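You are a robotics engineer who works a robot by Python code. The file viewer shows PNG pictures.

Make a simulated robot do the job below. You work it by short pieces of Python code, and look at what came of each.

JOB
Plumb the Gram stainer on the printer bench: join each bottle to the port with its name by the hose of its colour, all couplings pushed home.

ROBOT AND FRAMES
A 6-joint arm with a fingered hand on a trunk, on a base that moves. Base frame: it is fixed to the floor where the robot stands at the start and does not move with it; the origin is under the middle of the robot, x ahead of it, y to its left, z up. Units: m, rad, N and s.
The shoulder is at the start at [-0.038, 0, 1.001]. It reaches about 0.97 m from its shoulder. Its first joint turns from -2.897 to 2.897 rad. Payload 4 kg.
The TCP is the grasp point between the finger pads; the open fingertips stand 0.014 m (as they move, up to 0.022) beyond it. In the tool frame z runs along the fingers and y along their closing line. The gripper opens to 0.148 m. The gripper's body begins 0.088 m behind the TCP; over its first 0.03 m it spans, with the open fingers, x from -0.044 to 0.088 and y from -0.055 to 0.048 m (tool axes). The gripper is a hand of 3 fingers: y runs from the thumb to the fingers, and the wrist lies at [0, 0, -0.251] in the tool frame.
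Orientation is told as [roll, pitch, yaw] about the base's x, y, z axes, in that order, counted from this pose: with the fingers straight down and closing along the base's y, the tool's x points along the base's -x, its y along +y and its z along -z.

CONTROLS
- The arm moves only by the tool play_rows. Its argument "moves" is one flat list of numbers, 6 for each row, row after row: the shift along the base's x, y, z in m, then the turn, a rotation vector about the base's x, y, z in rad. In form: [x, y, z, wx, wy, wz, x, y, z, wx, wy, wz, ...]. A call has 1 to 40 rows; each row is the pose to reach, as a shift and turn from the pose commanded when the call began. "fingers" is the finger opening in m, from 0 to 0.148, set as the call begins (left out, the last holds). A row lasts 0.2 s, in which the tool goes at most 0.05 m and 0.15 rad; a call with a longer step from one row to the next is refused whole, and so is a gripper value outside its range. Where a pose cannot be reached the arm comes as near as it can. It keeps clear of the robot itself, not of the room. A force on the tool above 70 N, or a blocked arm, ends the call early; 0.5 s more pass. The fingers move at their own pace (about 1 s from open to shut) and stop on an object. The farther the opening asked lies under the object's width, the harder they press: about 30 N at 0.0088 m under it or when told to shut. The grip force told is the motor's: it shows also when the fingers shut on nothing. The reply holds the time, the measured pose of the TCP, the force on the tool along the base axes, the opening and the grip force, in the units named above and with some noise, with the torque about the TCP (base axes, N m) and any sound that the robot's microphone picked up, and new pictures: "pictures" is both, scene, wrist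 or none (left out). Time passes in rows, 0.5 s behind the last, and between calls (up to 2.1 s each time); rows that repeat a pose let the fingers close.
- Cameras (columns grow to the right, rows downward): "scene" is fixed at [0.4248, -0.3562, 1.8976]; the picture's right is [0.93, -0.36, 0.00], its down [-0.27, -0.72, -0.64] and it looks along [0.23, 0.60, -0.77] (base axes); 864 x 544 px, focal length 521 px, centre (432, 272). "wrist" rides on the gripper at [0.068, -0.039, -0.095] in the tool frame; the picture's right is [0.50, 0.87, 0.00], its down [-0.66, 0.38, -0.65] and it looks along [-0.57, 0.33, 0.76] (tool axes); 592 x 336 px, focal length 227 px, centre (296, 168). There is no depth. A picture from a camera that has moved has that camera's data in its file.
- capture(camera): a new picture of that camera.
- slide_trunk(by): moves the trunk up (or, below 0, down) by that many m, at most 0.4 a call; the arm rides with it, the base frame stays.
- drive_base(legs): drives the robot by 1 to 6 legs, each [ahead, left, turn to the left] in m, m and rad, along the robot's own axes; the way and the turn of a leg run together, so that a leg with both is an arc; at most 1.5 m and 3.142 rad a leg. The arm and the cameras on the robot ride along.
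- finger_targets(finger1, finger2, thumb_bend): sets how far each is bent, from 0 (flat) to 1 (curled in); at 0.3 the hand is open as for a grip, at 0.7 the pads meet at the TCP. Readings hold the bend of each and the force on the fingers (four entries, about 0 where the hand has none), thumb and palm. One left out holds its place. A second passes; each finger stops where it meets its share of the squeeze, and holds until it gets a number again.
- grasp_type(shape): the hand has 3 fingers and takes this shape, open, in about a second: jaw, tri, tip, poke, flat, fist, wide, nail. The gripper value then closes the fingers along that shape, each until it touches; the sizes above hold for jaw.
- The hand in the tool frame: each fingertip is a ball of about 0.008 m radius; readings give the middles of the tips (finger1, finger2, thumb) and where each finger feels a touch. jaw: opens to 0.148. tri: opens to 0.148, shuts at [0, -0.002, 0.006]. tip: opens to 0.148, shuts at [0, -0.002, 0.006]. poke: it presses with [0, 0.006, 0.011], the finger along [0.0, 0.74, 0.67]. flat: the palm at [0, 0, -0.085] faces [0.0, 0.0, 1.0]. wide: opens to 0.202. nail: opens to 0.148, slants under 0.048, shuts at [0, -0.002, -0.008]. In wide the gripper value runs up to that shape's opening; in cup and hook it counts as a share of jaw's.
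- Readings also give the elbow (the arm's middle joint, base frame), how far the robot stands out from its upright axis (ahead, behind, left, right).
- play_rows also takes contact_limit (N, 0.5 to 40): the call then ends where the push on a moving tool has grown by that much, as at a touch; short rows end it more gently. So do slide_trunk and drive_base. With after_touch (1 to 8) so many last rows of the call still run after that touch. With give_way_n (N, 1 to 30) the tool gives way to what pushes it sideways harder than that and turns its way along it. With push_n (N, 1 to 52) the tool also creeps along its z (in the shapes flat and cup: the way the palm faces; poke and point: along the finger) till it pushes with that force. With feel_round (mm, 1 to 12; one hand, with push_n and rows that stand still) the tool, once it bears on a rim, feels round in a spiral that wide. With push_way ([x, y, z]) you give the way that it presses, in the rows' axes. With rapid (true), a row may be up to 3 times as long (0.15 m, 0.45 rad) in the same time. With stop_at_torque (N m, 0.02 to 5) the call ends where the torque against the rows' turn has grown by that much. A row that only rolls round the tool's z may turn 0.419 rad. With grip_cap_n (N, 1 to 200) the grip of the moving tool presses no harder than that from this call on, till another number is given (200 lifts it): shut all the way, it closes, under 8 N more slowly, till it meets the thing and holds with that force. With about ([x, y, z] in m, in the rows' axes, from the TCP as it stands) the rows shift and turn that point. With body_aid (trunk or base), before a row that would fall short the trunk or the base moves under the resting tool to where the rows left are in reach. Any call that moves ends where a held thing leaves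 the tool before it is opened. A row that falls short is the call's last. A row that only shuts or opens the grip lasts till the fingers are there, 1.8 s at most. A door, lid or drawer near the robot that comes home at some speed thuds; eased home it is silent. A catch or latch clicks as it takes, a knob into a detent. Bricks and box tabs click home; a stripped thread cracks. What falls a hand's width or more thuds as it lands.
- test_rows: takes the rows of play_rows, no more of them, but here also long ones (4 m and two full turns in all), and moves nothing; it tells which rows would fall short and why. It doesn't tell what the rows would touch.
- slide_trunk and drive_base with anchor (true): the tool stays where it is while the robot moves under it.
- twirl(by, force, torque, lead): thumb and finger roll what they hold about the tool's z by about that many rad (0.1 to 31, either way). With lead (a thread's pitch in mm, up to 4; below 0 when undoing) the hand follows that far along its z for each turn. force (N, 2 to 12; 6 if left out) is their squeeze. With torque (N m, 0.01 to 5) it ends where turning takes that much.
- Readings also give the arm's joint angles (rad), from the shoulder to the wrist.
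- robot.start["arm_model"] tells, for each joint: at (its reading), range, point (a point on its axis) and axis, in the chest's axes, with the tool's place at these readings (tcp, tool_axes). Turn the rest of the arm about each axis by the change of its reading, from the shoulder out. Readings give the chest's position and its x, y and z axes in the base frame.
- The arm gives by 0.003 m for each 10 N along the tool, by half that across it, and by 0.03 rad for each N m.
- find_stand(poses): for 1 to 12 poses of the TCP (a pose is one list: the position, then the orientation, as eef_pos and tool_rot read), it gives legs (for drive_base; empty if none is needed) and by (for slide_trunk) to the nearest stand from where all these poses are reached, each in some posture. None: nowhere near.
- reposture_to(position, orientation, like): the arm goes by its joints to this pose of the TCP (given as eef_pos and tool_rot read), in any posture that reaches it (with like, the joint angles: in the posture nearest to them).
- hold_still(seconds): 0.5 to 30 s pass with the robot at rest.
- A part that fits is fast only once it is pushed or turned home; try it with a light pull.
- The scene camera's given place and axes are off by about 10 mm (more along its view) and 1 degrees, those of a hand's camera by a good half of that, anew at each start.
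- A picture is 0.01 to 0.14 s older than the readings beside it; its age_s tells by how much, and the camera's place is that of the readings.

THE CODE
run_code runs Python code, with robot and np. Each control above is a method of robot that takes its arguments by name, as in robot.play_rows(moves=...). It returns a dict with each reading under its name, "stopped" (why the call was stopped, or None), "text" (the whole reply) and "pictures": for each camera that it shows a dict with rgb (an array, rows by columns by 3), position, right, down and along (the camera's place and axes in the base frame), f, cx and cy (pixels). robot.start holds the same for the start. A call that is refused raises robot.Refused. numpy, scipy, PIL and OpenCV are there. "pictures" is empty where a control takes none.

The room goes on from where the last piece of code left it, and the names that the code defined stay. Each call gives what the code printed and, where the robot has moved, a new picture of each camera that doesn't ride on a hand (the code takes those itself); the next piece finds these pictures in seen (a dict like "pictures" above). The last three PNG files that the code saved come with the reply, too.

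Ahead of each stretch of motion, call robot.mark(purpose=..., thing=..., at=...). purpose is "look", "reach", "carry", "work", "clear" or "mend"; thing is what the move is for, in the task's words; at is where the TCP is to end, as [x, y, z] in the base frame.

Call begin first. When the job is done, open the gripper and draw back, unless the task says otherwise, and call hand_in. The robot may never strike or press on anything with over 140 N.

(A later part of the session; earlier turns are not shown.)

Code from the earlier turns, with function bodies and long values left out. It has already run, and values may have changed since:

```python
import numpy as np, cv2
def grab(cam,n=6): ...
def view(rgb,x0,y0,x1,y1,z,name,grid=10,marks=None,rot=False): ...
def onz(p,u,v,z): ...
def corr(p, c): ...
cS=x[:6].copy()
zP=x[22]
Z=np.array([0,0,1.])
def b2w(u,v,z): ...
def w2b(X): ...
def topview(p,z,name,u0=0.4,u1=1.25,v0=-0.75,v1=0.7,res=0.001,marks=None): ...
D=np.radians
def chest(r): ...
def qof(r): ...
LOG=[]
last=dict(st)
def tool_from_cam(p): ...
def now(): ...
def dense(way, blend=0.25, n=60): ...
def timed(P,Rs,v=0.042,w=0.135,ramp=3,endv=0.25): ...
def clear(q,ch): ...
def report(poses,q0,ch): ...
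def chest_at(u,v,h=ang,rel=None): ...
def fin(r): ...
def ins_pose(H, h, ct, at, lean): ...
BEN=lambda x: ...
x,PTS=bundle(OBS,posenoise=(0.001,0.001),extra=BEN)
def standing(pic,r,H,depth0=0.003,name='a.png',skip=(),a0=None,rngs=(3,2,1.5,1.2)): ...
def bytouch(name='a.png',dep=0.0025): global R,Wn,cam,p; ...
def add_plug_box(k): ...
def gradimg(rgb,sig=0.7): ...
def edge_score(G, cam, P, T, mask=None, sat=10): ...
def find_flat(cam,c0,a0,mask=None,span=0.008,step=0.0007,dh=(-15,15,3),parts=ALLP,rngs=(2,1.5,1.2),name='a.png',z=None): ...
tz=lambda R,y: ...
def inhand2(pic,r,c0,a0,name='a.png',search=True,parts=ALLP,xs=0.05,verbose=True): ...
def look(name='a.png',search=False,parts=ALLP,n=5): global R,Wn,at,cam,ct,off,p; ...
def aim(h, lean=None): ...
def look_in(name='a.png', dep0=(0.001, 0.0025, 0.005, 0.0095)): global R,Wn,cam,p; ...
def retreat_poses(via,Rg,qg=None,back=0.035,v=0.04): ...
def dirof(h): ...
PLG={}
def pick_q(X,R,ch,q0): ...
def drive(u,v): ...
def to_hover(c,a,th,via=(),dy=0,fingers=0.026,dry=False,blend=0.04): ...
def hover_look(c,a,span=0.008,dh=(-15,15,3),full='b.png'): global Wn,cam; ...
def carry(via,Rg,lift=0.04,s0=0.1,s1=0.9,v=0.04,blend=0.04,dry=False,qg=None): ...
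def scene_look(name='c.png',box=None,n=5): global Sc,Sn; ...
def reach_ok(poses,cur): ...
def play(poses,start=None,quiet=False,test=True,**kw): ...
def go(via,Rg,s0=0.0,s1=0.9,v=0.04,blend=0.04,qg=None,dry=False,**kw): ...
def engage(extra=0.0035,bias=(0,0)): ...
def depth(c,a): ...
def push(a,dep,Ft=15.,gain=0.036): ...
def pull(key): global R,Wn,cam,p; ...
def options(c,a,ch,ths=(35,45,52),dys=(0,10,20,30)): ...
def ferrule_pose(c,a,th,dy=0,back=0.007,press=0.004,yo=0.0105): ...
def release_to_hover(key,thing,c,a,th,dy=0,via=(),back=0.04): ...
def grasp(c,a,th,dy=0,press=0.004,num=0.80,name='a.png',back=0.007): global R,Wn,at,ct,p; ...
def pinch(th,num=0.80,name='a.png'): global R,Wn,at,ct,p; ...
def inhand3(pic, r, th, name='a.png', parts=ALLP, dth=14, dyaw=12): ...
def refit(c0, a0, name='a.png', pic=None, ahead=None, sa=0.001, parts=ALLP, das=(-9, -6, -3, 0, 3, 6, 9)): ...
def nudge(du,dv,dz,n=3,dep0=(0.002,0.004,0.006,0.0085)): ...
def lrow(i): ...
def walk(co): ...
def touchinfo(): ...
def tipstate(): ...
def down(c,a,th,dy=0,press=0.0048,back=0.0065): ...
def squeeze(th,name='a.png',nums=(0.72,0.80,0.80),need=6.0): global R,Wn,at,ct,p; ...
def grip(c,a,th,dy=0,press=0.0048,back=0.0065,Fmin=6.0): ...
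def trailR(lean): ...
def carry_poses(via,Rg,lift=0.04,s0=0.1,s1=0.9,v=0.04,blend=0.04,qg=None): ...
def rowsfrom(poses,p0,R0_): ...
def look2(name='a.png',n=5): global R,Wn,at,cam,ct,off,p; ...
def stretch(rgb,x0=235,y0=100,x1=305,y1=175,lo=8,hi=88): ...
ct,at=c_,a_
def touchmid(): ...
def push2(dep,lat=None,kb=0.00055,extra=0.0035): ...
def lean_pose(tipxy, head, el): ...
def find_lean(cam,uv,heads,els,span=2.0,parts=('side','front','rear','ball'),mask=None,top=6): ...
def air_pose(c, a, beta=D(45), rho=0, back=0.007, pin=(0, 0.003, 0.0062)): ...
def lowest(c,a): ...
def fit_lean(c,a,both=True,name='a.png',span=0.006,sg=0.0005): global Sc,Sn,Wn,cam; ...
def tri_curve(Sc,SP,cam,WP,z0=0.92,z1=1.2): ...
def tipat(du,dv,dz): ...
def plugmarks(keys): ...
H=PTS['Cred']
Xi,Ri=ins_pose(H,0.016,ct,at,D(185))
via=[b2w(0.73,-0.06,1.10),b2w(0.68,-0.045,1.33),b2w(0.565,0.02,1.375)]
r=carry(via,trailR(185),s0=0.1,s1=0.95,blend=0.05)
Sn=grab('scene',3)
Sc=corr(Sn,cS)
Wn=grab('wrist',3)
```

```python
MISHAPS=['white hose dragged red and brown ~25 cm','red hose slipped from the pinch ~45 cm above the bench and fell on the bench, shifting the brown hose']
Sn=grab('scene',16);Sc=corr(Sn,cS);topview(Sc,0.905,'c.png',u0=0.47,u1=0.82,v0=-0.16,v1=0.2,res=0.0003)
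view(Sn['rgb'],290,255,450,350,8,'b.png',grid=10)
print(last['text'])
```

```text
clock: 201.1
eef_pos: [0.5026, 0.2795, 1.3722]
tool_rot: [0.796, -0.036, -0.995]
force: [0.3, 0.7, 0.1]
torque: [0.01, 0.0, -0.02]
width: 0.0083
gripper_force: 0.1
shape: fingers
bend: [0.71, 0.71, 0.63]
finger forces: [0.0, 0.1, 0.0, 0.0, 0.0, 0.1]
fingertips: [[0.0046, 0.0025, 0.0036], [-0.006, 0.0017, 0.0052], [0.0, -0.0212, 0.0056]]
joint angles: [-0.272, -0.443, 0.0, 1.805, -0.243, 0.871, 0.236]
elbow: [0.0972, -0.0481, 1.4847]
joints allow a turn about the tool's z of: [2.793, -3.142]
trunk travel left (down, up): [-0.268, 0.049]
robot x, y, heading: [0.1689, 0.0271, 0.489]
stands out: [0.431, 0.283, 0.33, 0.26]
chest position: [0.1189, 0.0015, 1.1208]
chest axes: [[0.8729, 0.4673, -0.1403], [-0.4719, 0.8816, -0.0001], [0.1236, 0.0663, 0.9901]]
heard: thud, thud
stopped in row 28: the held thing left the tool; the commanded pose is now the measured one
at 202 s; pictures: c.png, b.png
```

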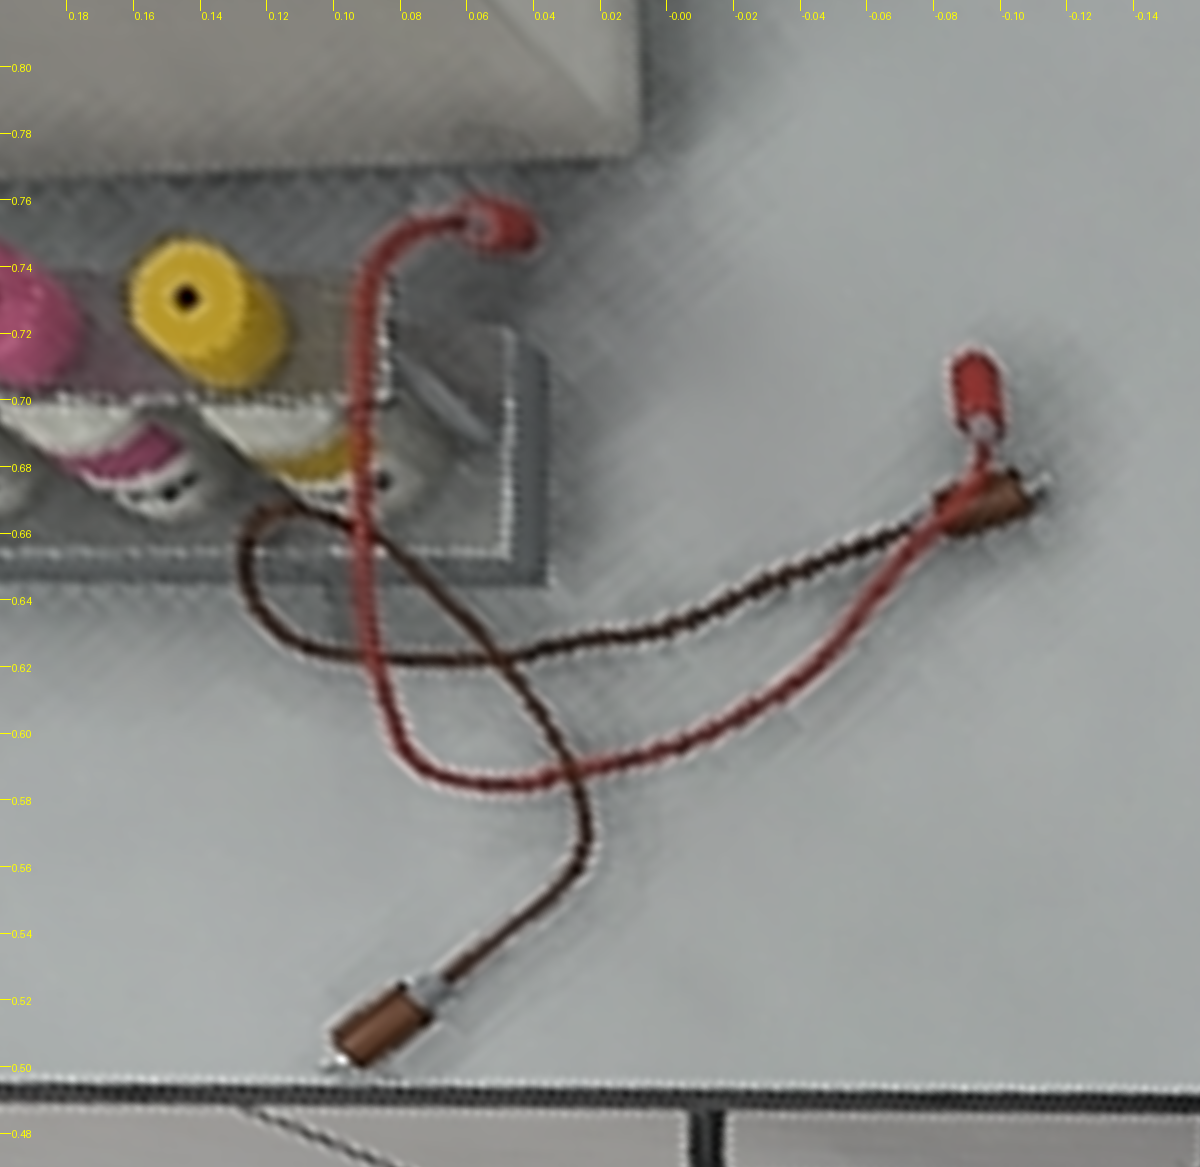

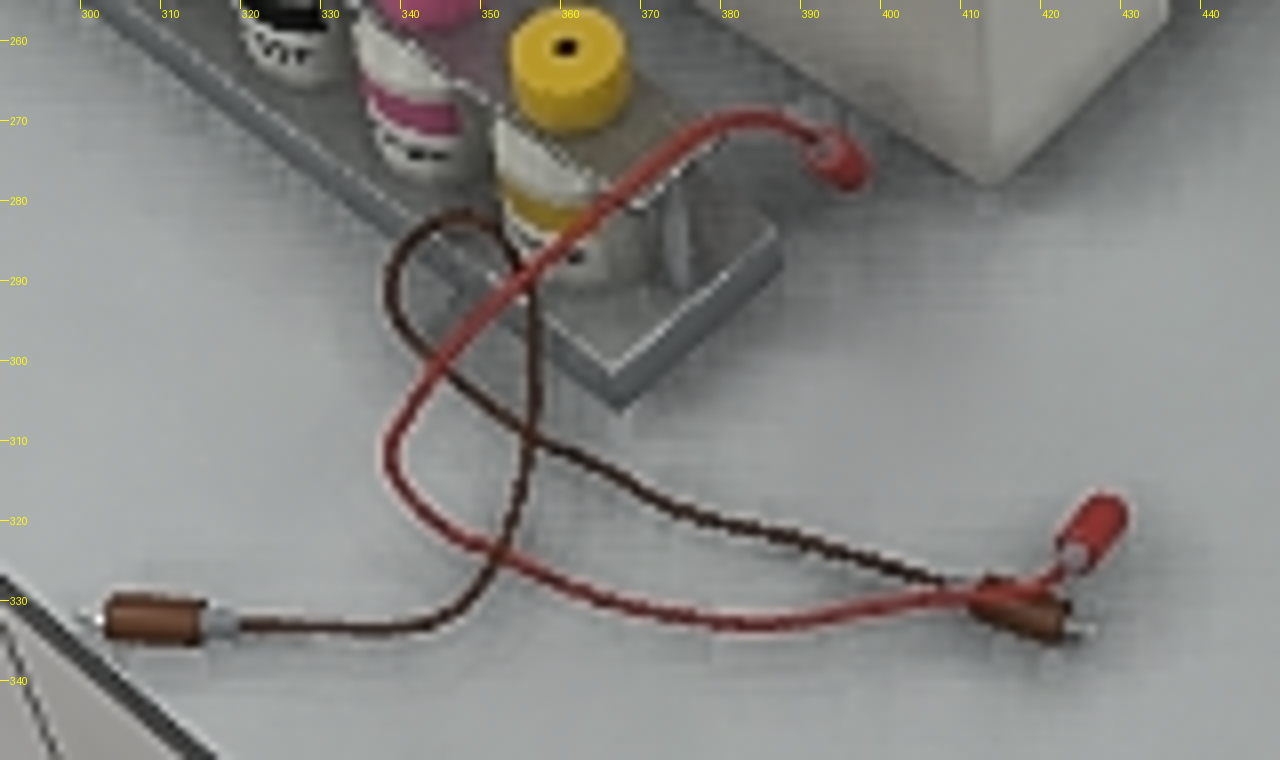

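```python
for i_,(r_,w_) in enumerate(LOG):
    tc=[t for t in (r_.get('touch') or [None])[:2] if t is not None]
    if len(tc)==2 and min(r_['finger forces'][:2])>2 and abs(tc[0][0])<0.0075 and i_>24:
        T_=np.array(r_['fingertips'])[:2];tc=np.array(tc);p_,R_=tool_from_cam(w_);e_=np.array([0,1,1])/2**.5;s_=np.array([0,-1,1])/2**.5
        print(i_,r_['clock'],'z %.3f'%p_[2],'Fz %.0f'%r_['force'][2],'ff %.1f'%np.mean(r_['finger forces'][:2]),'w',r_['width'],'tips e',(T_@e_*1e3).round(1),'touch e',(tc@e_*1e3).round(1),'off e %.1f s %.1f'%((tc-T_).mean(0)@e_*1e3,(tc-T_).mean(0)@s_*1e3))
```

```text
27 52.5 z 0.916 Fz 14 ff 19.7 w 0.0101 tips e [6.4 8. ] touch e [10.8 11.2] off e 3.8 s 2.4
28 57.3 z 1.134 Fz -1 ff 11.8 w 0.0159 tips e [12.9 12.2] touch e [13.6 14.4] off e 1.4 s 0.7
29 59.7 z 1.134 Fz -0 ff 11.7 w 0.0159 tips e [12.9 12.2] touch e [13.1 13.4] off e 0.7 s 1.0
30 61.8 z 1.073 Fz 1 ff 11.7 w 0.0163 tips e [12.9 12.2] touch e [13.2 13. ] off e 0.5 s 0.7
31 62.7 z 1.060 Fz -1 ff 11.6 w 0.0163 tips e [12.9 12.2] touch e [13.5 14.6] off e 1.5 s 0.1
32 64.0 z 1.053 Fz 7 ff 13.2 w 0.0193 tips e [15.1 14.7] touch e [16.4 15.8] off e 1.2 s 0.5
33 65.5 z 1.059 Fz 6 ff 11.7 w 0.0194 tips e [15.1 14.7] touch e [15.3 17.3] off e 1.4 s 0.0
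34 66.1 z 1.057 Fz 11 ff 12.9 w 0.0194 tips e [15.1 14.7] touch e [17.5 17.2] off e 2.5 s -0.6
35 66.8 z 1.054 Fz 10 ff 13.2 w 0.0194 tips e [15.1 14.7] touch e [17.5 16.7] off e 2.2 s 0.5
36 67.7 z 1.053 Fz 12 ff 14.1 w 0.0198 tips e [15.1 14.7] touch e [18.  17.6] off e 2.9 s 0.8
37 68.2 z 1.053 Fz 16 ff 16.0 w 0.0199 tips e [15.1 14.8] touch e [18.8 18.5] off e 3.7 s 0.7
38 69.1 z 1.055 Fz 1 ff 10.6 w 0.0189 tips e [15.3 13.5] touch e [16.6 15.6] off e 1.7 s 0.0
39 69.8 z 1.055 Fz -7 ff 9.2 w 0.0178 tips e [14.4 13.5] touch e [16.7 14.9] off e 1.8 s -0.1
44 81.0 z 0.916 Fz 0 ff 10.2 w 0.0094 tips e [4.9 5.7] touch e [9.  9.7] off e 4.0 s 0.6
48 87.1 z 0.917 Fz 0 ff 3.9 w 0.0108 tips e [6.9 6.4] touch e [8.3 7.8] off e 1.4 s 0.4
49 88.9 z 0.917 Fz 1 ff 7.1 w 0.008 tips e [3.  3.9] touch e [5.  4.9] off e 1.6 s -0.2
50 93.1 z 1.097 Fz -0 ff 6.7 w 0.008 tips e [3.  3.9] touch e [5.1 5.7] off e 1.9 s 0.0
51 97.2 z 1.096 Fz -0 ff 6.7 w 0.008 tips e [3.  3.9] touch e [4.5 5.1] off e 1.4 s 0.1
52 99.6 z 1.060 Fz 0 ff 6.5 w 0.008 tips e [3.  3.9] touch e [4.6 4.7] off e 1.2 s 0.3
53 101.1 z 1.044 Fz 5 ff 7.3 w 0.009 tips e [4.5 4.7] touch e [5.5 5.6] off e 1.0 s 1.6
54 102.6 z 1.036 Fz 17 ff 11.4 w 0.0142 tips e [8.4 9. ] touch e [10.5 10.8] off e 1.9 s 1.2
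55 103.5 z 1.031 Fz 12 ff 9.4 w 0.0138 tips e [7.8 8.3] touch e [9.7 9.6] off e 1.6 s 2.1
56 104.7 z 1.037 Fz -3 ff 5.7 w 0.0069 tips e [2.3 3.2] touch e [5.1 4.7] off e 2.1 s 0.8
59 112.4 z 0.916 Fz 0 ff 2.8 w 0.0111 tips e [4.2 4.7] touch e [6.4 5.8] off e 1.6 s 2.7
60 113.3 z 0.917 Fz -0 ff 2.7 w 0.0111 tips e [5.1 4.2] touch e [6.5 6.5] off e 1.9 s 1.4
63 118.2 z 0.917 Fz 1 ff 2.9 w 0.0107 tips e [5.  2.9] touch e [7.2 7. ] off e 3.1 s 2.0
66 120.9 z 0.914 Fz -1 ff 4.0 w 0.0096 tips e [5.  5.2] touch e [7.1 8.3] off e 2.6 s 1.2
67 121.8 z 0.914 Fz -1 ff 6.2 w 0.0075 tips e [2.5 2.4] touch e [4.3 5.7] off e 2.5 s 1.0
68 127.0 z 1.078 Fz 0 ff 6.4 w 0.0076 tips e [3.6 2.1] touch e [4.3 4.6] off e 1.6 s 0.7
69 128.5 z 1.058 Fz 5 ff 8.2 w 0.0088 tips e [4.2 3.3] touch e [4.3 4.7] off e 0.7 s 0.4
70 130.1 z 1.050 Fz 15 ff 10.8 w 0.0128 tips e [8.3 6.2] touch e [10.   9.1] off e 2.3 s 2.7
71 131.0 z 1.048 Fz 18 ff 12.7 w 0.0143 tips e [8.9 6.7] touch e [13.2 11.1] off e 4.3 s 4.0
72 131.8 z 1.049 Fz 20 ff 12.8 w 0.0149 tips e [10.5  6.7] touch e [13.8 12.5] off e 4.6 s 4.4
73 132.8 z 1.046 Fz 13 ff 11.1 w 0.0138 tips e [9.1 6.7] touch e [11.7 11.5] off e 3.7 s 4.6
74 133.9 z 1.051 Fz -2 ff 6.0 w 0.0083 tips e [2.8 2.6] touch e [7.6 7.2] off e 4.7 s 2.7
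78 142.8 z 0.916 Fz 6 ff 3.9 w 0.0115 tips e [8.6 7.4] touch e [15.9 16.8] off e 8.4 s 3.9
79 143.8 z 0.912 Fz 0 ff 5.7 w 0.0089 tips e [5.2 5.9] touch e [5.1 5.1] off e -0.4 s 1.2
80 144.7 z 0.913 Fz 1 ff 8.1 w 0.0079 tips e [2.9 2.5] touch e [3.  3.7] off e 0.7 s 0.7
81 151.9 z 1.130 Fz -1 ff 7.8 w 0.008 tips e [2.9 2.5] touch e [3.3 3.5] off e 0.7 s 1.6
82 155.7 z 1.371 Fz -0 ff 7.6 w 0.008 tips e [2.9 2.5] touch e [3.6 2.8] off e 0.5 s 0.8
83 164.1 z 1.063 Fz -0 ff 7.8 w 0.0079 tips e [2.9 2.7] touch e [3.6 3.9] off e 1.0 s 1.0
84 165.7 z 1.043 Fz 6 ff 8.9 w 0.0086 tips e [4.  3.3] touch e [4.5 3.3] off e 0.2 s 0.9
85 167.4 z 1.031 Fz 15 ff 12.4 w 0.0134 tips e [8.2 6.2] touch e [8.  6.9] off e 0.3 s 1.8
86 168.5 z 1.037 Fz -5 ff 7.0 w 0.008 tips e [2.8 1.6] touch e [3.4 1.4] off e 0.2 s 1.0
89 174.2 z 0.929 Fz -2 ff 9.0 w 0.0094 tips e [4.1 5.6] touch e [3.1 4. ] off e -1.3 s 1.1
90 178.0 z 1.077 Fz 0 ff 8.2 w 0.0116 tips e [6.2 6.4] touch e [4.3 3.9] off e -2.2 s 0.4
91 179.7 z 1.063 Fz -1 ff 8.0 w 0.0117 tips e [6.2 6.4] touch e [3.4 4.6] off e -2.3 s 0.0
92 180.7 z 1.062 Fz -1 ff 8.1 w 0.0117 tips e [6.2 6.4] touch e [4.4 4.9] off e -1.7 s 0.5
93 181.6 z 1.058 Fz 4 ff 8.9 w 0.012 tips e [7.8 7.2] touch e [4.5 4.9] off e -2.8 s 0.6
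94 182.7 z 1.054 Fz 8 ff 9.6 w 0.0141 tips e [8.5 8.1] touch e [7.1 6.2] off e -1.6 s 1.1
95 183.6 z 1.048 Fz 14 ff 10.2 w 0.0157 tips e [9.8 9.5] touch e [7.2 7.1] off e -2.5 s 0.7
96 184.9 z 1.051 Fz -2 ff 8.0 w 0.0129 tips e [6.8 7.4] touch e [5.2 4.5] off e -2.2 s 0.9
100 194.8 z 0.913 Fz 2 ff 9.6 w 0.0088 tips e [5.7 5.2] touch e [7.8 6.9] off e 1.9 s 0.4
at 202 s; pictures: none, as the robot has not moved
```

```python
PLG['br1']=find_flat(Sc,b2w(0.512,0.086,zP),dirof(125),span=0.006,dh=(-15,15,3),parts=('side','front','rear'),rngs=(1.2,1),name='a.png')
c,a=PLG['br1'];options(c,a,chest(last),ths=(45,52),dys=(0,-10))
to_hover(c,a,D(47),dy=D(-5),dry=True)
```

```text
flat: uvz [0.5117 0.0843 0.9068] head 123.5 tilt -0.00 score 55/56
45 0 (array([0.07, 0.59, 1.88, 0.67, 1.17, 0.45]), array([0.015, 8.   ])) [0.039 4.   ]
45 -10 (array([0.1 , 0.55, 1.97, 0.79, 1.09, 0.47]), array([0.015, 8.   ])) [0.046 4.   ]
52 0 (array([0.03, 0.52, 1.93, 0.63, 1.06, 0.51]), array([0.02, 8.  ])) [0.051 4.   ]
52 -10 (array([0.06, 0.48, 2.02, 0.74, 0.98, 0.54]), array([0.02, 8.  ])) [0.053 4.   ]
rows 19 err 0.0000 margin [2.6  1.03 0.63 2.15 0.81 2.48] min|j6| 0.88 maxstep 0.10 clear 0.016 (part 8,row 18) qend [0.07 0.55 1.94 0.72 1.1  0.48]
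at 202 s; pictures: a.png
```

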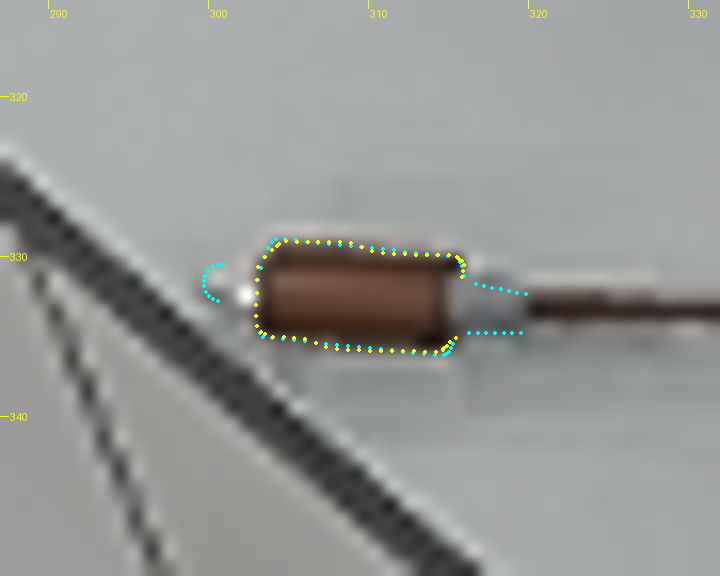

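```python
robot.mark(purpose='reach',thing='brown hose coupling',at=ferrule_pose(c,a,D(48))[0].tolist())
r=to_hover(c,a,D(48))
c,a=hover_look(c,a,span=0.008)
```

```text
rows 18 err 0.0000 margin [2.6  1.03 0.66 2.21 0.78 2.48] min|j6| 0.88 maxstep 0.10 clear 0.017 (part 8,row 17) qend [0.05 0.56 1.9  0.65 1.13 0.48]
t 205.8 stop: None | uvz [0.5375 0.0417 0.9508] F [ 0.9  0.6 -0.3] w 0.026 gf 0.1 ff [0.0, 0.0, 0.0, 0.0, 0.0, 0.0] q [0.1  0.51 1.84 0.61 1.23 0.51]
flat: uvz [0.5113 0.0827 0.9066] head 127.5 tilt -0.01 score 64/67
at 206 s; pictures: scene, a.png, b.png
```

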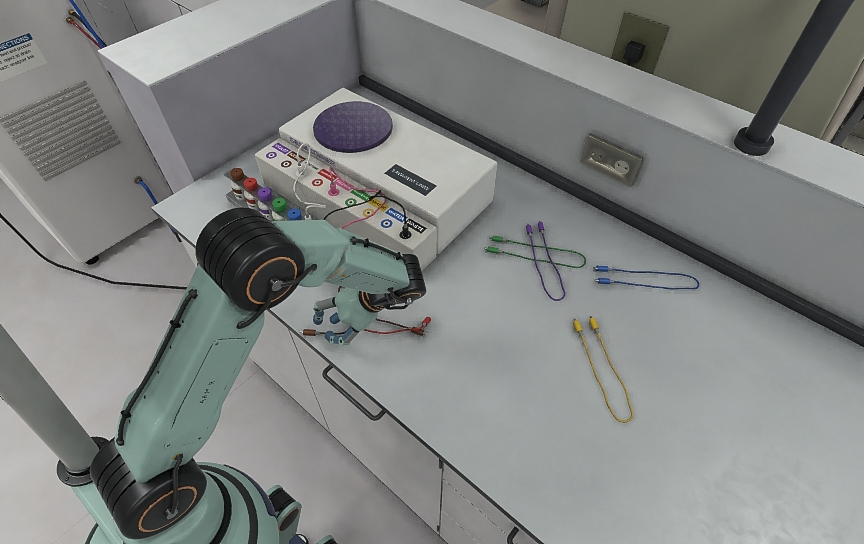

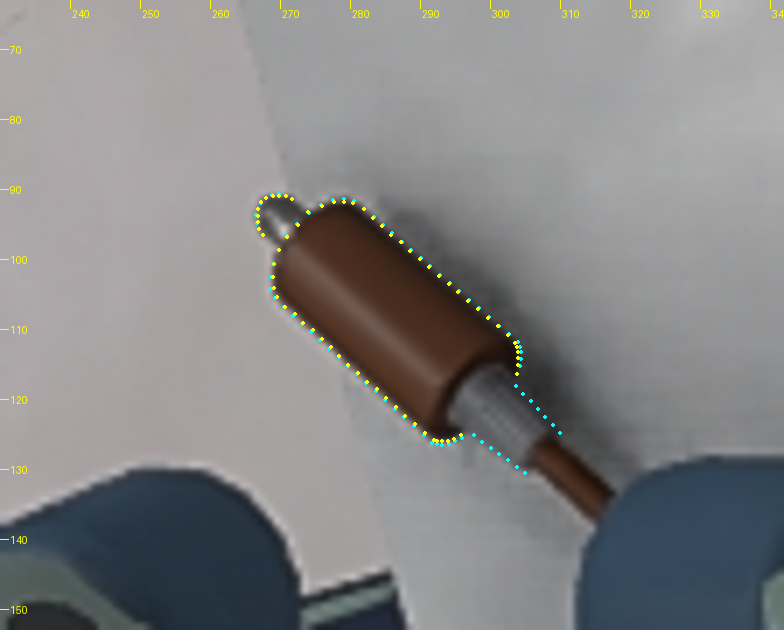

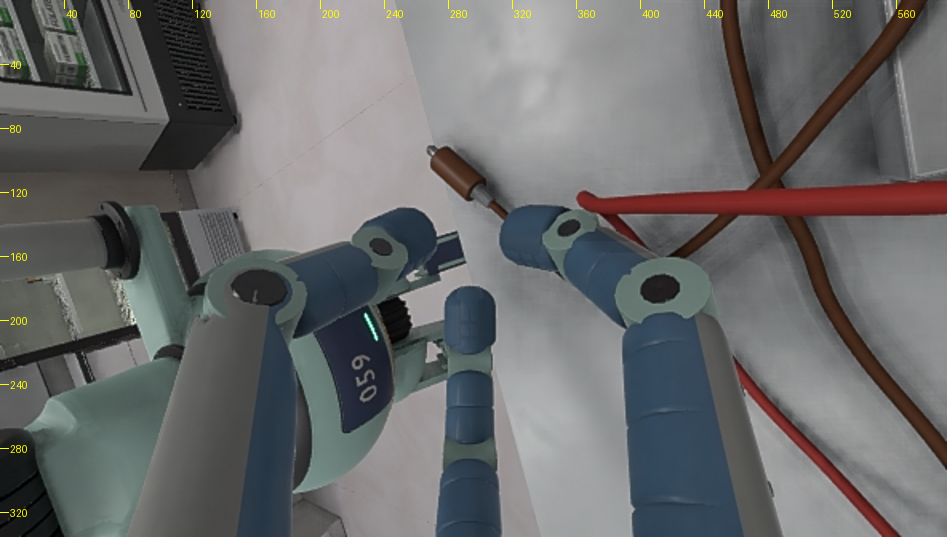

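```python
def offs():
    tc=[t for t in (last.get('touch') or [None])[:2] if t is not None]
    if len(tc)==2:
        d=(np.array(tc)-np.array(last['fingertips'])[:2]).mean(0);print('  touch offset e %.1f s %.1f'%((d[1]+d[2])*707,(d[2]-d[1])*707),'ff',last['finger forces'][:2])
grip(c,a,D(48),press=0.0066,back=0.006);offs()
```

```text
t 207.3 stop: None | uvz [0.5241 0.067  0.9157] F [ 1.2 -2.   9. ] w 0.0262 gf 0.2 ff [4.4, 4.2, 0.1, 0.0, 0.0, 0.0] q [0.03 0.57 1.86 0.6  1.16 0.47]
   > touch: [[0.0141, 0.0104, 0.0139], [-0.0141, 0.0105, 0.0141], -]
 bend [0.65, 0.65, 0.63] tips [[0.0178, 0.0072, 0.0051], [-0.0168, 0.0072, 0.0047], [0.0, -0.0212, 0.0056]] h [0.0071 0.0074 0.0256] touch [[0.0141, 0.0104, 0.0139], [-0.0141, 0.0105, 0.0141], None]
t 208.4 stop: None | uvz [0.5239 0.0673 0.9156] F [ 1.1 -1.7  8.9] w 0.0117 gf 5.0 ff [5.1, 5.2, 0.0, 0.0, 0.1, 0.0] q [0.03 0.57 1.86 0.6  1.16 0.47]
   > touch: [[0.0065, 0.0068, 0.0162], [-0.0061, 0.0073, 0.016], -]
 bend [0.68, 0.68, 0.63] tips [[0.0101, 0.0038, 0.0079], [-0.0096, 0.0044, 0.0083], [0.0, -0.0212, 0.0056]] h [0.0072 0.0065 0.0255] touch [[0.0065, 0.0068, 0.0162], [-0.0061, 0.0073, 0.016], None]
t 209.5 stop: None | uvz [0.524  0.0683 0.9135] F [0.9 0.3 0.3] w 0.009 gf 4.9 ff [4.5, 4.6, 0.0, 0.0, 0.0, 0.0] q [0.03 0.58 1.86 0.61 1.15 0.47]
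   > touch: [[0.0029, 0.0028, 0.0071], [-0.0031, 0.0024, 0.0066], -]
 bend [0.7, 0.7, 0.63] tips [[0.0087, 0.0006, 0.0058], [-0.008, 0.0013, 0.0051], [0.0, -0.0212, 0.0056]] h [0.0087 0.0088 0.0234] touch [[0.0029, 0.0028, 0.0071], [-0.0031, 0.0024, 0.0066], None]
t 210.4 stop: None | uvz [0.524  0.0683 0.9136] F [ 0.  -0.1 -0.2] w 0.0075 gf 6.3 ff [6.8, 6.9, 0.1, 0.0, 0.1, 0.0] q [0.03 0.58 1.86 0.61 1.15 0.47]
   > touch: [[0.0023, 0.001, 0.0055], [-0.0027, -0.0003, 0.0055], -]
 bend [0.71, 0.71, 0.63] tips [[0.008, -0.0004, 0.0039], [-0.0083, 0.0001, 0.0037], [0.0, -0.0212, 0.0056]] h [0.0109 0.0107 0.0235] touch [[0.0023, 0.001, 0.0055], [-0.0027, -0.0003, 0.0055], None]
in hand c [-0.001  -0.0144  0.0197] a [-0.0186 -0.7134  0.7005] angle 45.5 rear ahead of tips 0.0088 axis off [-0.0004  0.0009  0.0009] edges 39.9 end [-0.0014 -0.0301  0.0351]
  touch offset e 1.6 s 0.8 ff [6.8, 6.9]
at 211 s; pictures: scene, a.png
```

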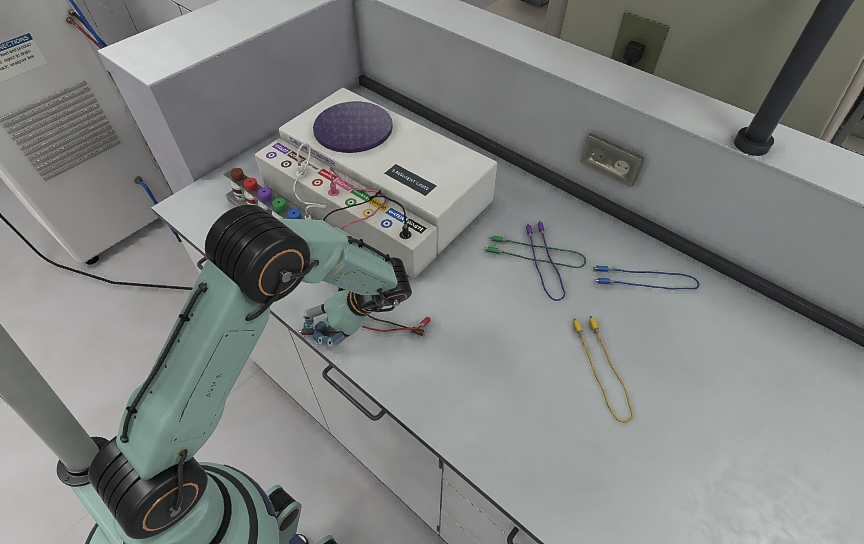

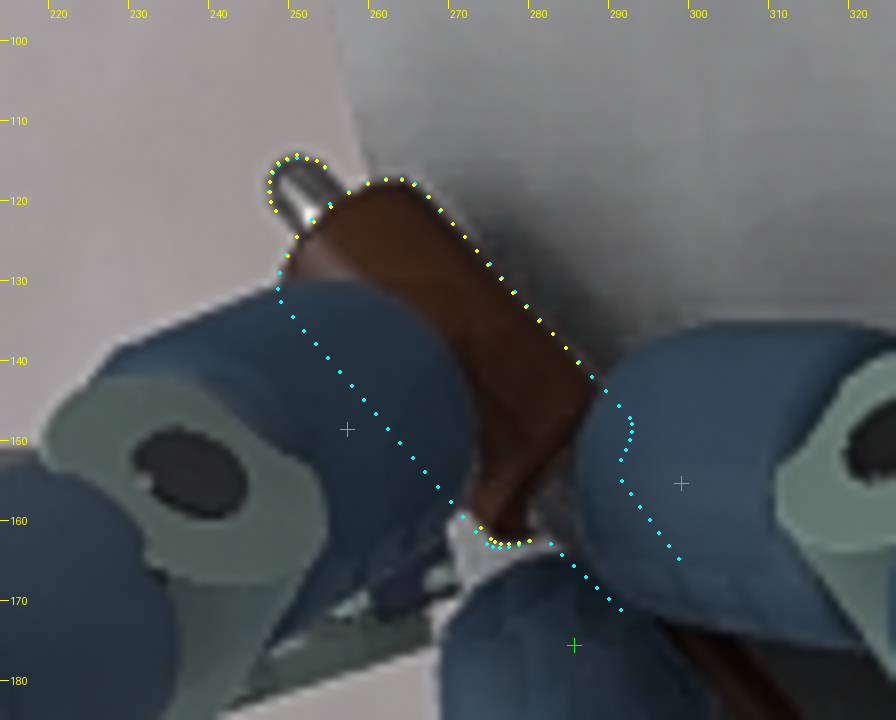

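```python
H=PTS['Cbrown'];SKIP=()
Xi,Ri=ins_pose(H,0.016,ct,at,D(188))
via=[b2w(0.55,0.05,1.05),b2w(0.60,-0.005,1.20),b2w(0.605,-0.02,1.33),b2w(0.545,0.01,1.39)]
poses,cur=carry_poses(via,trailR(200),s0=0.0,s1=0.9,blend=0.05,v=0.036);ok,Q=report(poses[1:],qof(last),chest(last))
k1=int(np.argmin([abs(x[0][2]-1.19) for x in poses]));print(k1,len(poses),reach_ok(poses,cur))
robot.mark(purpose='carry',thing='brown hose coupling to the IODINE bottle',at=Xi.tolist())
r=play(poses[:k1+1],start=cur);fin(r);offs()
Wn=grab('wrist',3);view(Wn['rgb'],0,0,592,336,2,'b.png',grid=40);ct,at=refit(ct,at)
Sn=grab('scene',3);Sc=corr(Sn,cS);view(Sn['rgb'],240,170,470,380,4.5,'c.png',grid=20)
```

```text
rows 19 err 0.0000 margin [2.78 0.96 0.67 2.27 0.79 2.5 ] min|j6| 0.96 maxstep 0.10 clear 0.040 (part 8,row 0) qend [-0.   -0.5   1.79  0.29  0.96 -0.38]
10 20 True
t 213.3 stop: None | uvz [0.5915 0.0047 1.1795] F [ 0.9 -0.4 -0.2] w 0.008 gf 6.8 ff [6.6, 6.9, 0.0, 0.0, 0.1, 0.0] q [ 0.08 -0.07  1.83  0.42  1.08  0.01]
   > touch: [[0.0034, 0.0006, 0.0059], [-0.0029, 0.0012, 0.0054], -]
 bend [0.71, 0.71, 0.63] tips [[0.008, -0.0004, 0.0039], [-0.0083, 0.0001, 0.0037], [0.0, -0.0212, 0.0056]] h [0.2787 0.2729 0.2717] touch [[0.0034, 0.0006, 0.0059], [-0.0029, 0.0012, 0.0054], None]
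  touch offset e 2.1 s 0.6 ff [6.6, 6.9]
in hand c [-0.0009 -0.0147  0.0191] a [-0.0202 -0.7668  0.6415] angle 50.1 rear ahead of tips 0.0085 pivot moved [0.1 0.8 0.6] score 30.5
at 215 s; pictures: scene, b.png, a.png, c.png
```

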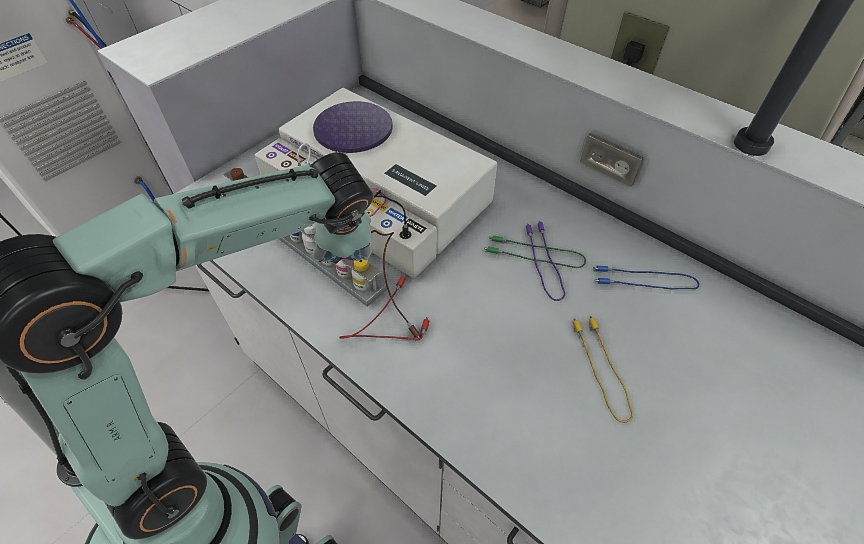

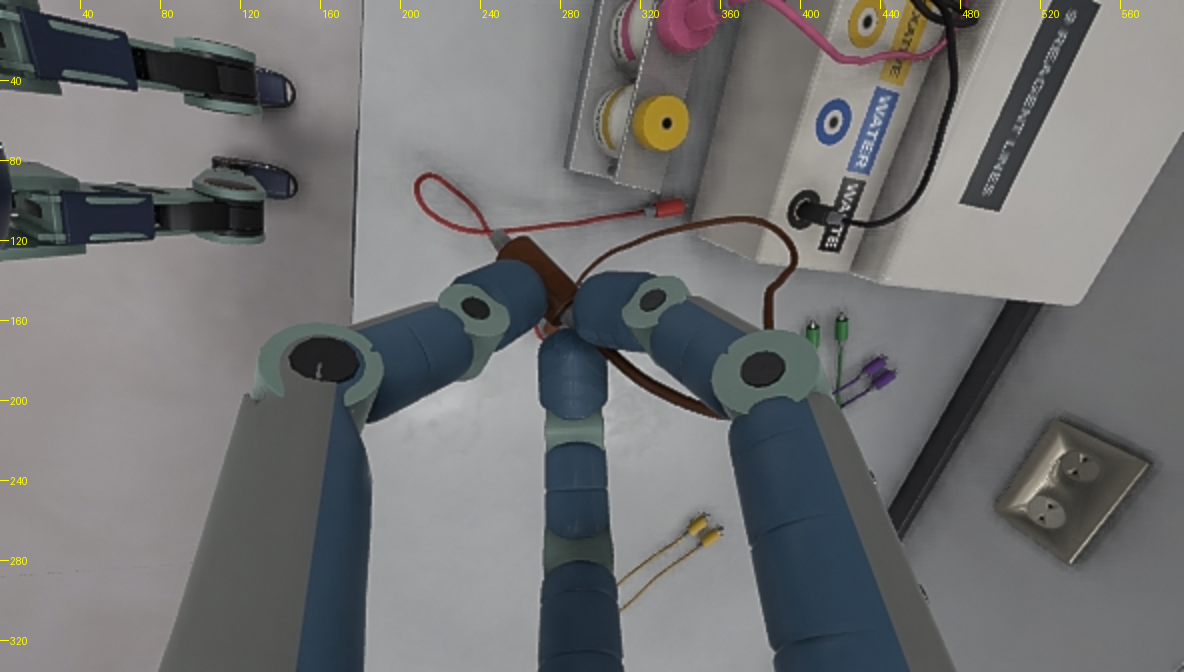

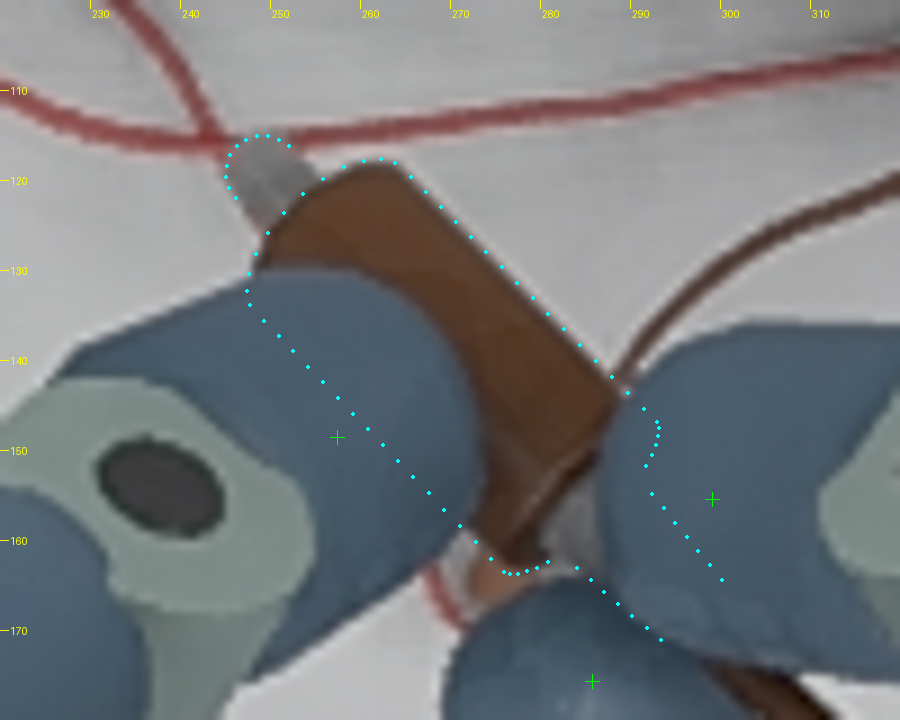

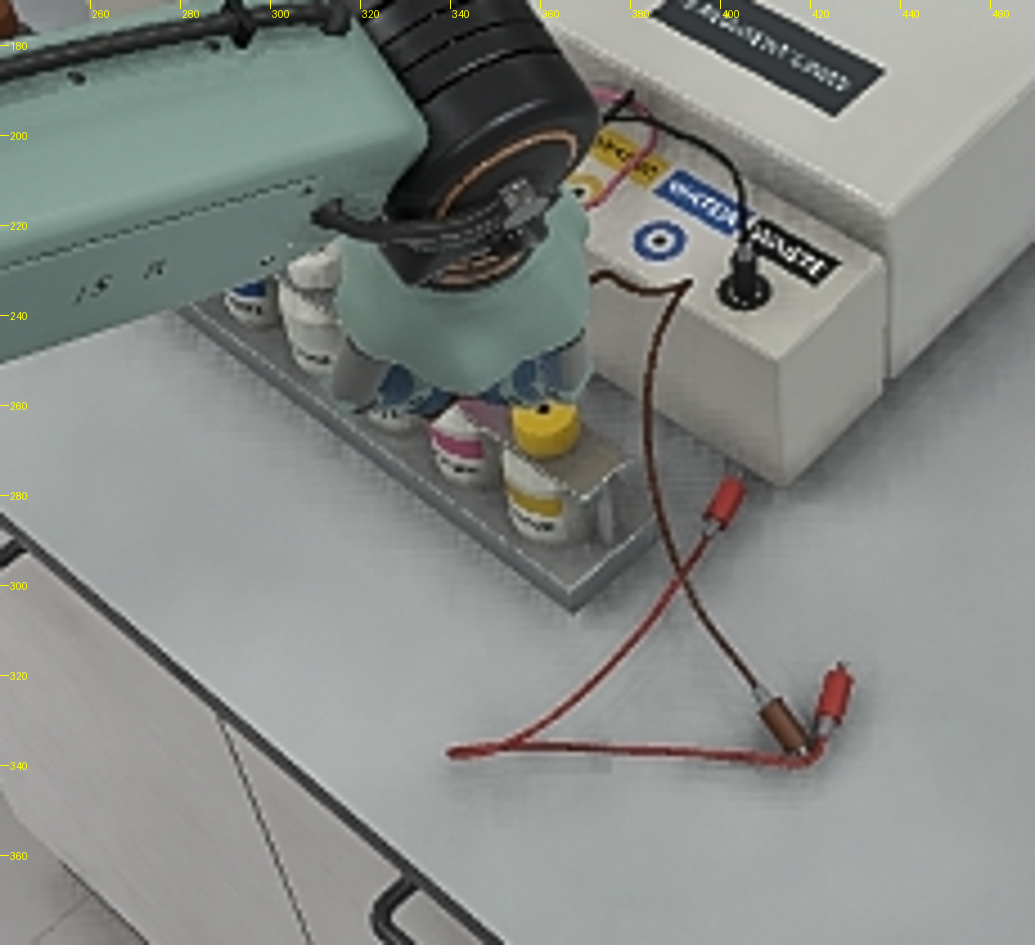

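```python
r=play(poses[k1+1:],start=poses[k1]);fin(r);offs()
Wn=grab('wrist',3);view(Wn['rgb'],0,0,592,336,2,'b.png',grid=40);ct,at=refit(ct,at)
Sn=grab('scene',3);Sc=corr(Sn,cS);view(Sn['rgb'],240,140,470,380,4.2,'c.png',grid=20)
```

```text
t 217.0 stop: None | uvz [0.5451 0.0091 1.39  ] F [ 0.1 -0.7  0.5] w 0.0079 gf 7.2 ff [6.7, 6.6, 0.0, 0.1, 0.2, 0.1] q [ 0.   -0.5   1.78  0.3   0.97 -0.39]
   > touch: [[0.003, 0.0009, 0.0059], [-0.0024, 0.0007, 0.0068], -]
 bend [0.71, 0.71, 0.63] tips [[0.008, -0.0004, 0.0039], [-0.0083, 0.0001, 0.0037], [0.0, -0.0212, 0.0056]] h [0.487  0.4872 0.4709] touch [[0.003, 0.0009, 0.0059], [-0.0024, 0.0007, 0.0068], None]
  touch offset e 2.5 s 1.1 ff [6.7, 6.6]
in hand c [-0.0013 -0.0147  0.0194] a [-0.0141 -0.7741  0.6329] angle 50.7 rear ahead of tips 0.0087 pivot moved [-0.5  0.1  0.5] score 32.7
at 220 s; pictures: scene, b.png, a.png, c.png
```

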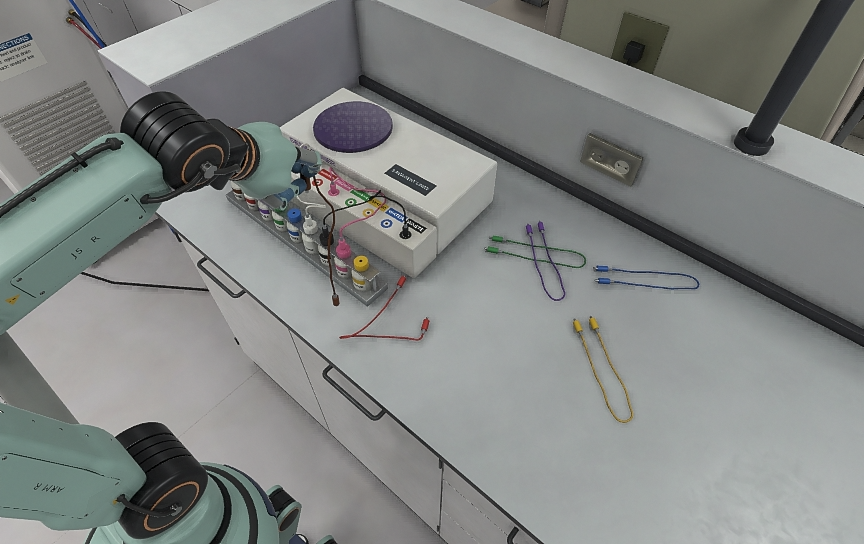

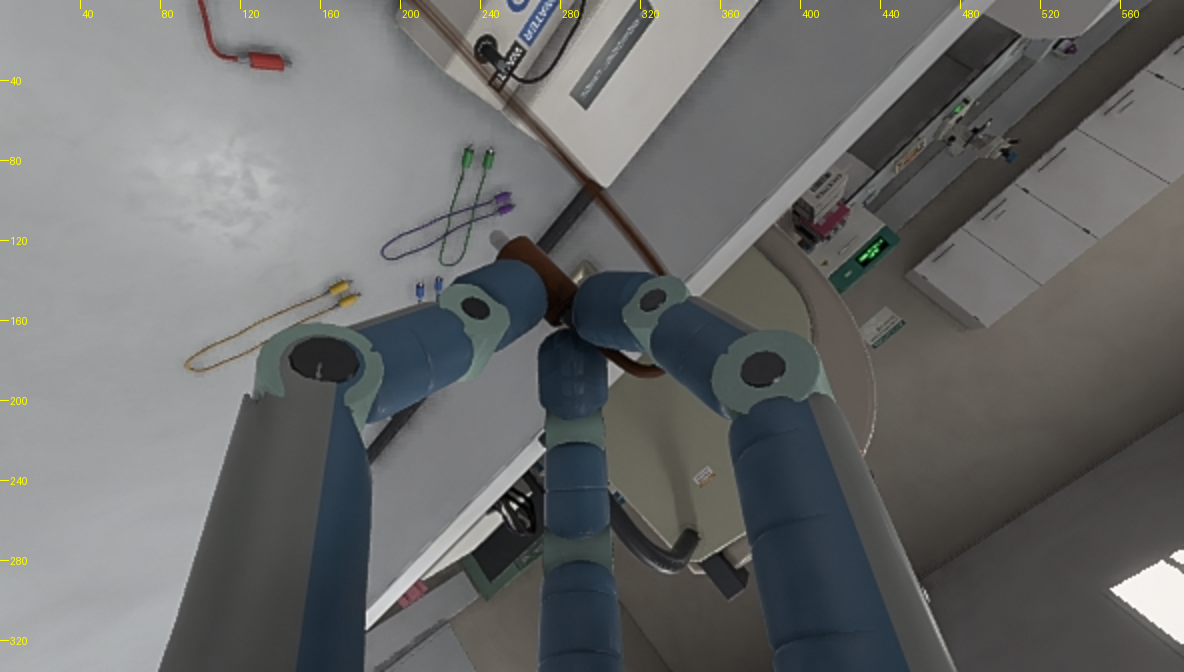

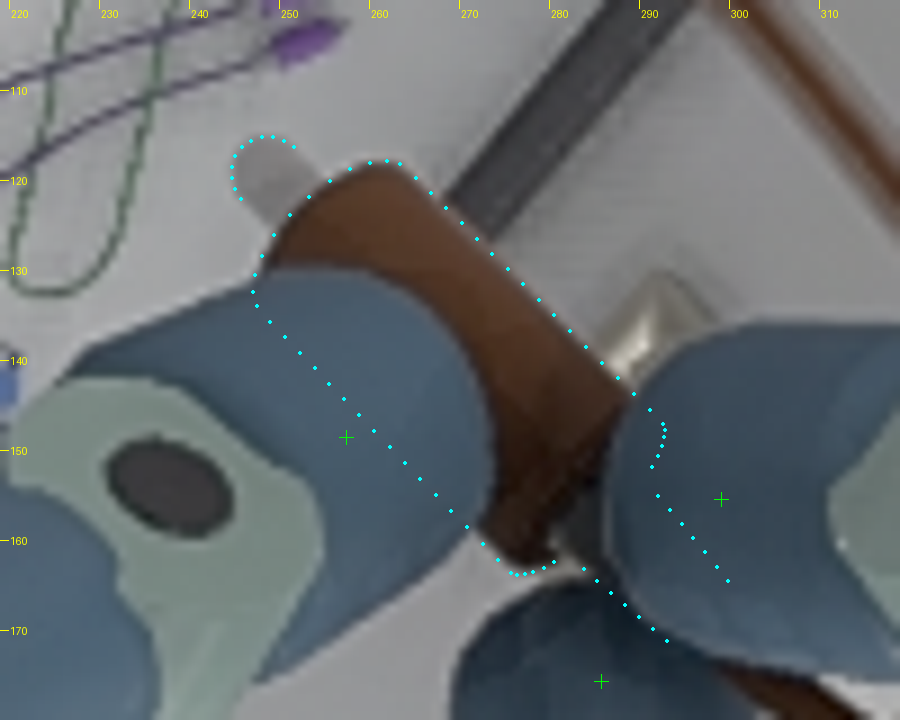

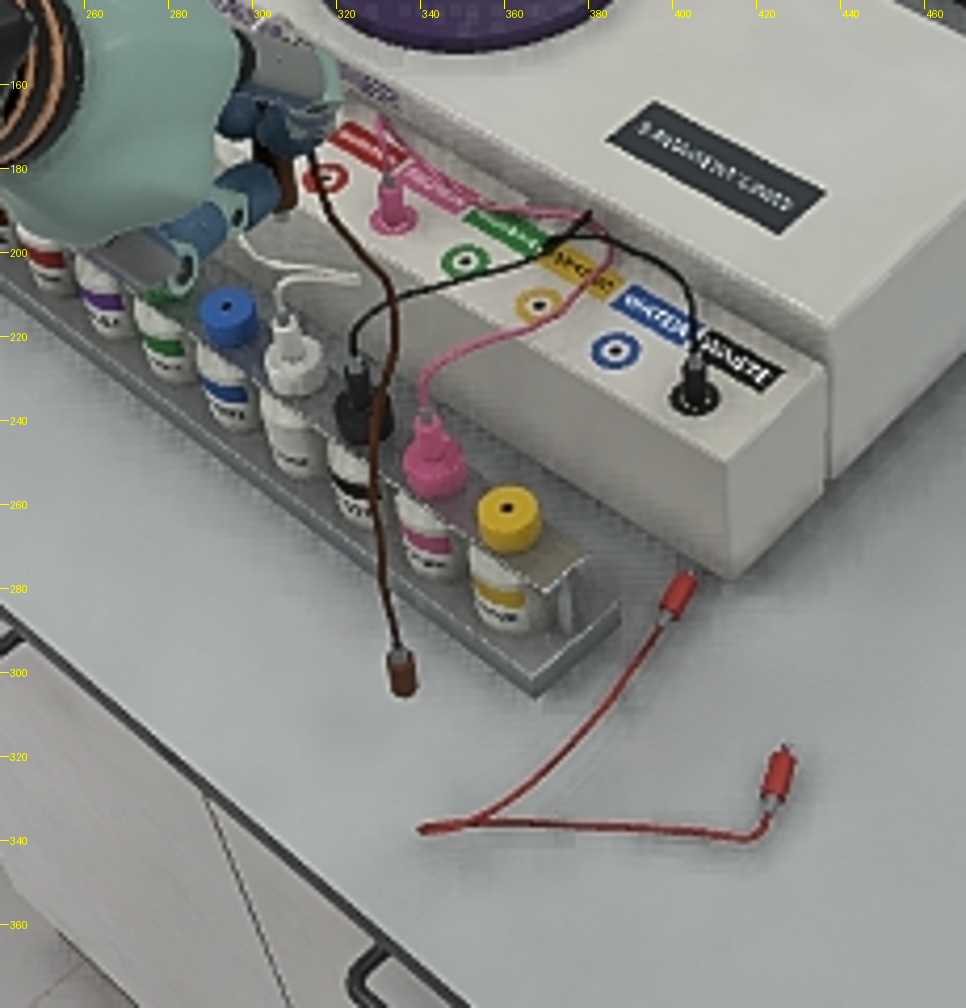

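```python
def posepath(way,v=0.03,blend=0.25,ramp=4,dry=False,**kw):
    cur=now();poses=timed(*dense([cur]+list(way),blend=blend),v=v,ramp=ramp);ok,Q=report(poses,qof(last),chest(last))
    if dry: return ok and reach_ok(poses,cur)
    if not ok: raise RuntimeError('path not ok')
    return play(poses,start=cur,**kw)
r=drive(0.16,0.22);print(w2b(np.r_[r['robot x, y, heading'][:2],0]),r['robot x, y, heading'][2]);offs()
if not r['stopped']:
    Xi,Ri=ins_pose(H,0.018,ct,at,D(190))
    r=posepath([(b2w(0.535,0.38,1.365),trailR(203)),(b2w(0.535,0.45,1.27),trailR(205)),(b2w(0.60,0.495,1.15),trailR(198)),(Xi+0.035*Z,Ri),(Xi,Ri)],v=0.032);fin(r);offs()
    look2()
    scene_look('c.png',box=dict(u0=0.42,u1=1.0,v0=0.1,v1=0.75,res=0.0006))
```

```text
t 223.5 stop: None | uvz [0.5435 0.2861 1.3908] F [-0.5 -0.8 -0.3] w 0.0079 gf 7.2 ff [6.8, 6.9, 0.0, 0.1, 0.1, 0.1] q [ 0.   -0.5   1.78  0.3   0.97 -0.39]
   > touch: [[0.0031, 0.0008, 0.0062], [-0.0032, 0.0014, 0.006], -]
[0.1606 0.2243 0.    ] 0.492
  touch offset e 2.5 s 0.7 ff [6.8, 6.9]
rows 19 err 0.0000 margin [2.17 0.94 0.38 1.13 1.06 0.97] min|j6| 0.35 maxstep 0.24 clear 0.056 (part 10,row 18) qend [-0.68  0.3   1.96 -1.73  0.45  2.04]
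t 229.9 stop: None | uvz [0.6786 0.5348 1.0652] F [ 0.4  0.5 -0.4] w 0.008 gf 6.6 ff [6.5, 6.3, 0.0, 0.0, 0.1, 0.1] q [-0.68  0.3   1.97 -1.73  0.45  2.04]
   > touch: [[0.0017, 0.0011, 0.0057], [-0.0032, 0.0009, 0.0047], -]
 bend [0.71, 0.71, 0.63] tips [[0.008, -0.0004, 0.0039], [-0.0083, 0.0001, 0.0037], [0.0, -0.0212, 0.0056]] h [0.1626 0.1629 0.1453] touch [[0.0017, 0.0011, 0.0057], [-0.0032, 0.0009, 0.0047], None]
  touch offset e 1.8 s 0.2 ff [6.5, 6.3]
locate: shift [ 2.  -3.4 -1.2] rot [ 1.7  0.1 -0.5] edges 111 med err 0.16
in hand c [-0.0016 -0.0129  0.0217] a [-0.0169 -0.6973  0.7166] angle 44.2 rear ahead of tips 0.0092 pivot moved [-0.2  0.4  0.7] score 34.0
end-H [ 6.05 -2.31 17.17] axis [ 0.11   0.016 -0.994]
at 230 s; pictures: scene, a.png, c.png
```

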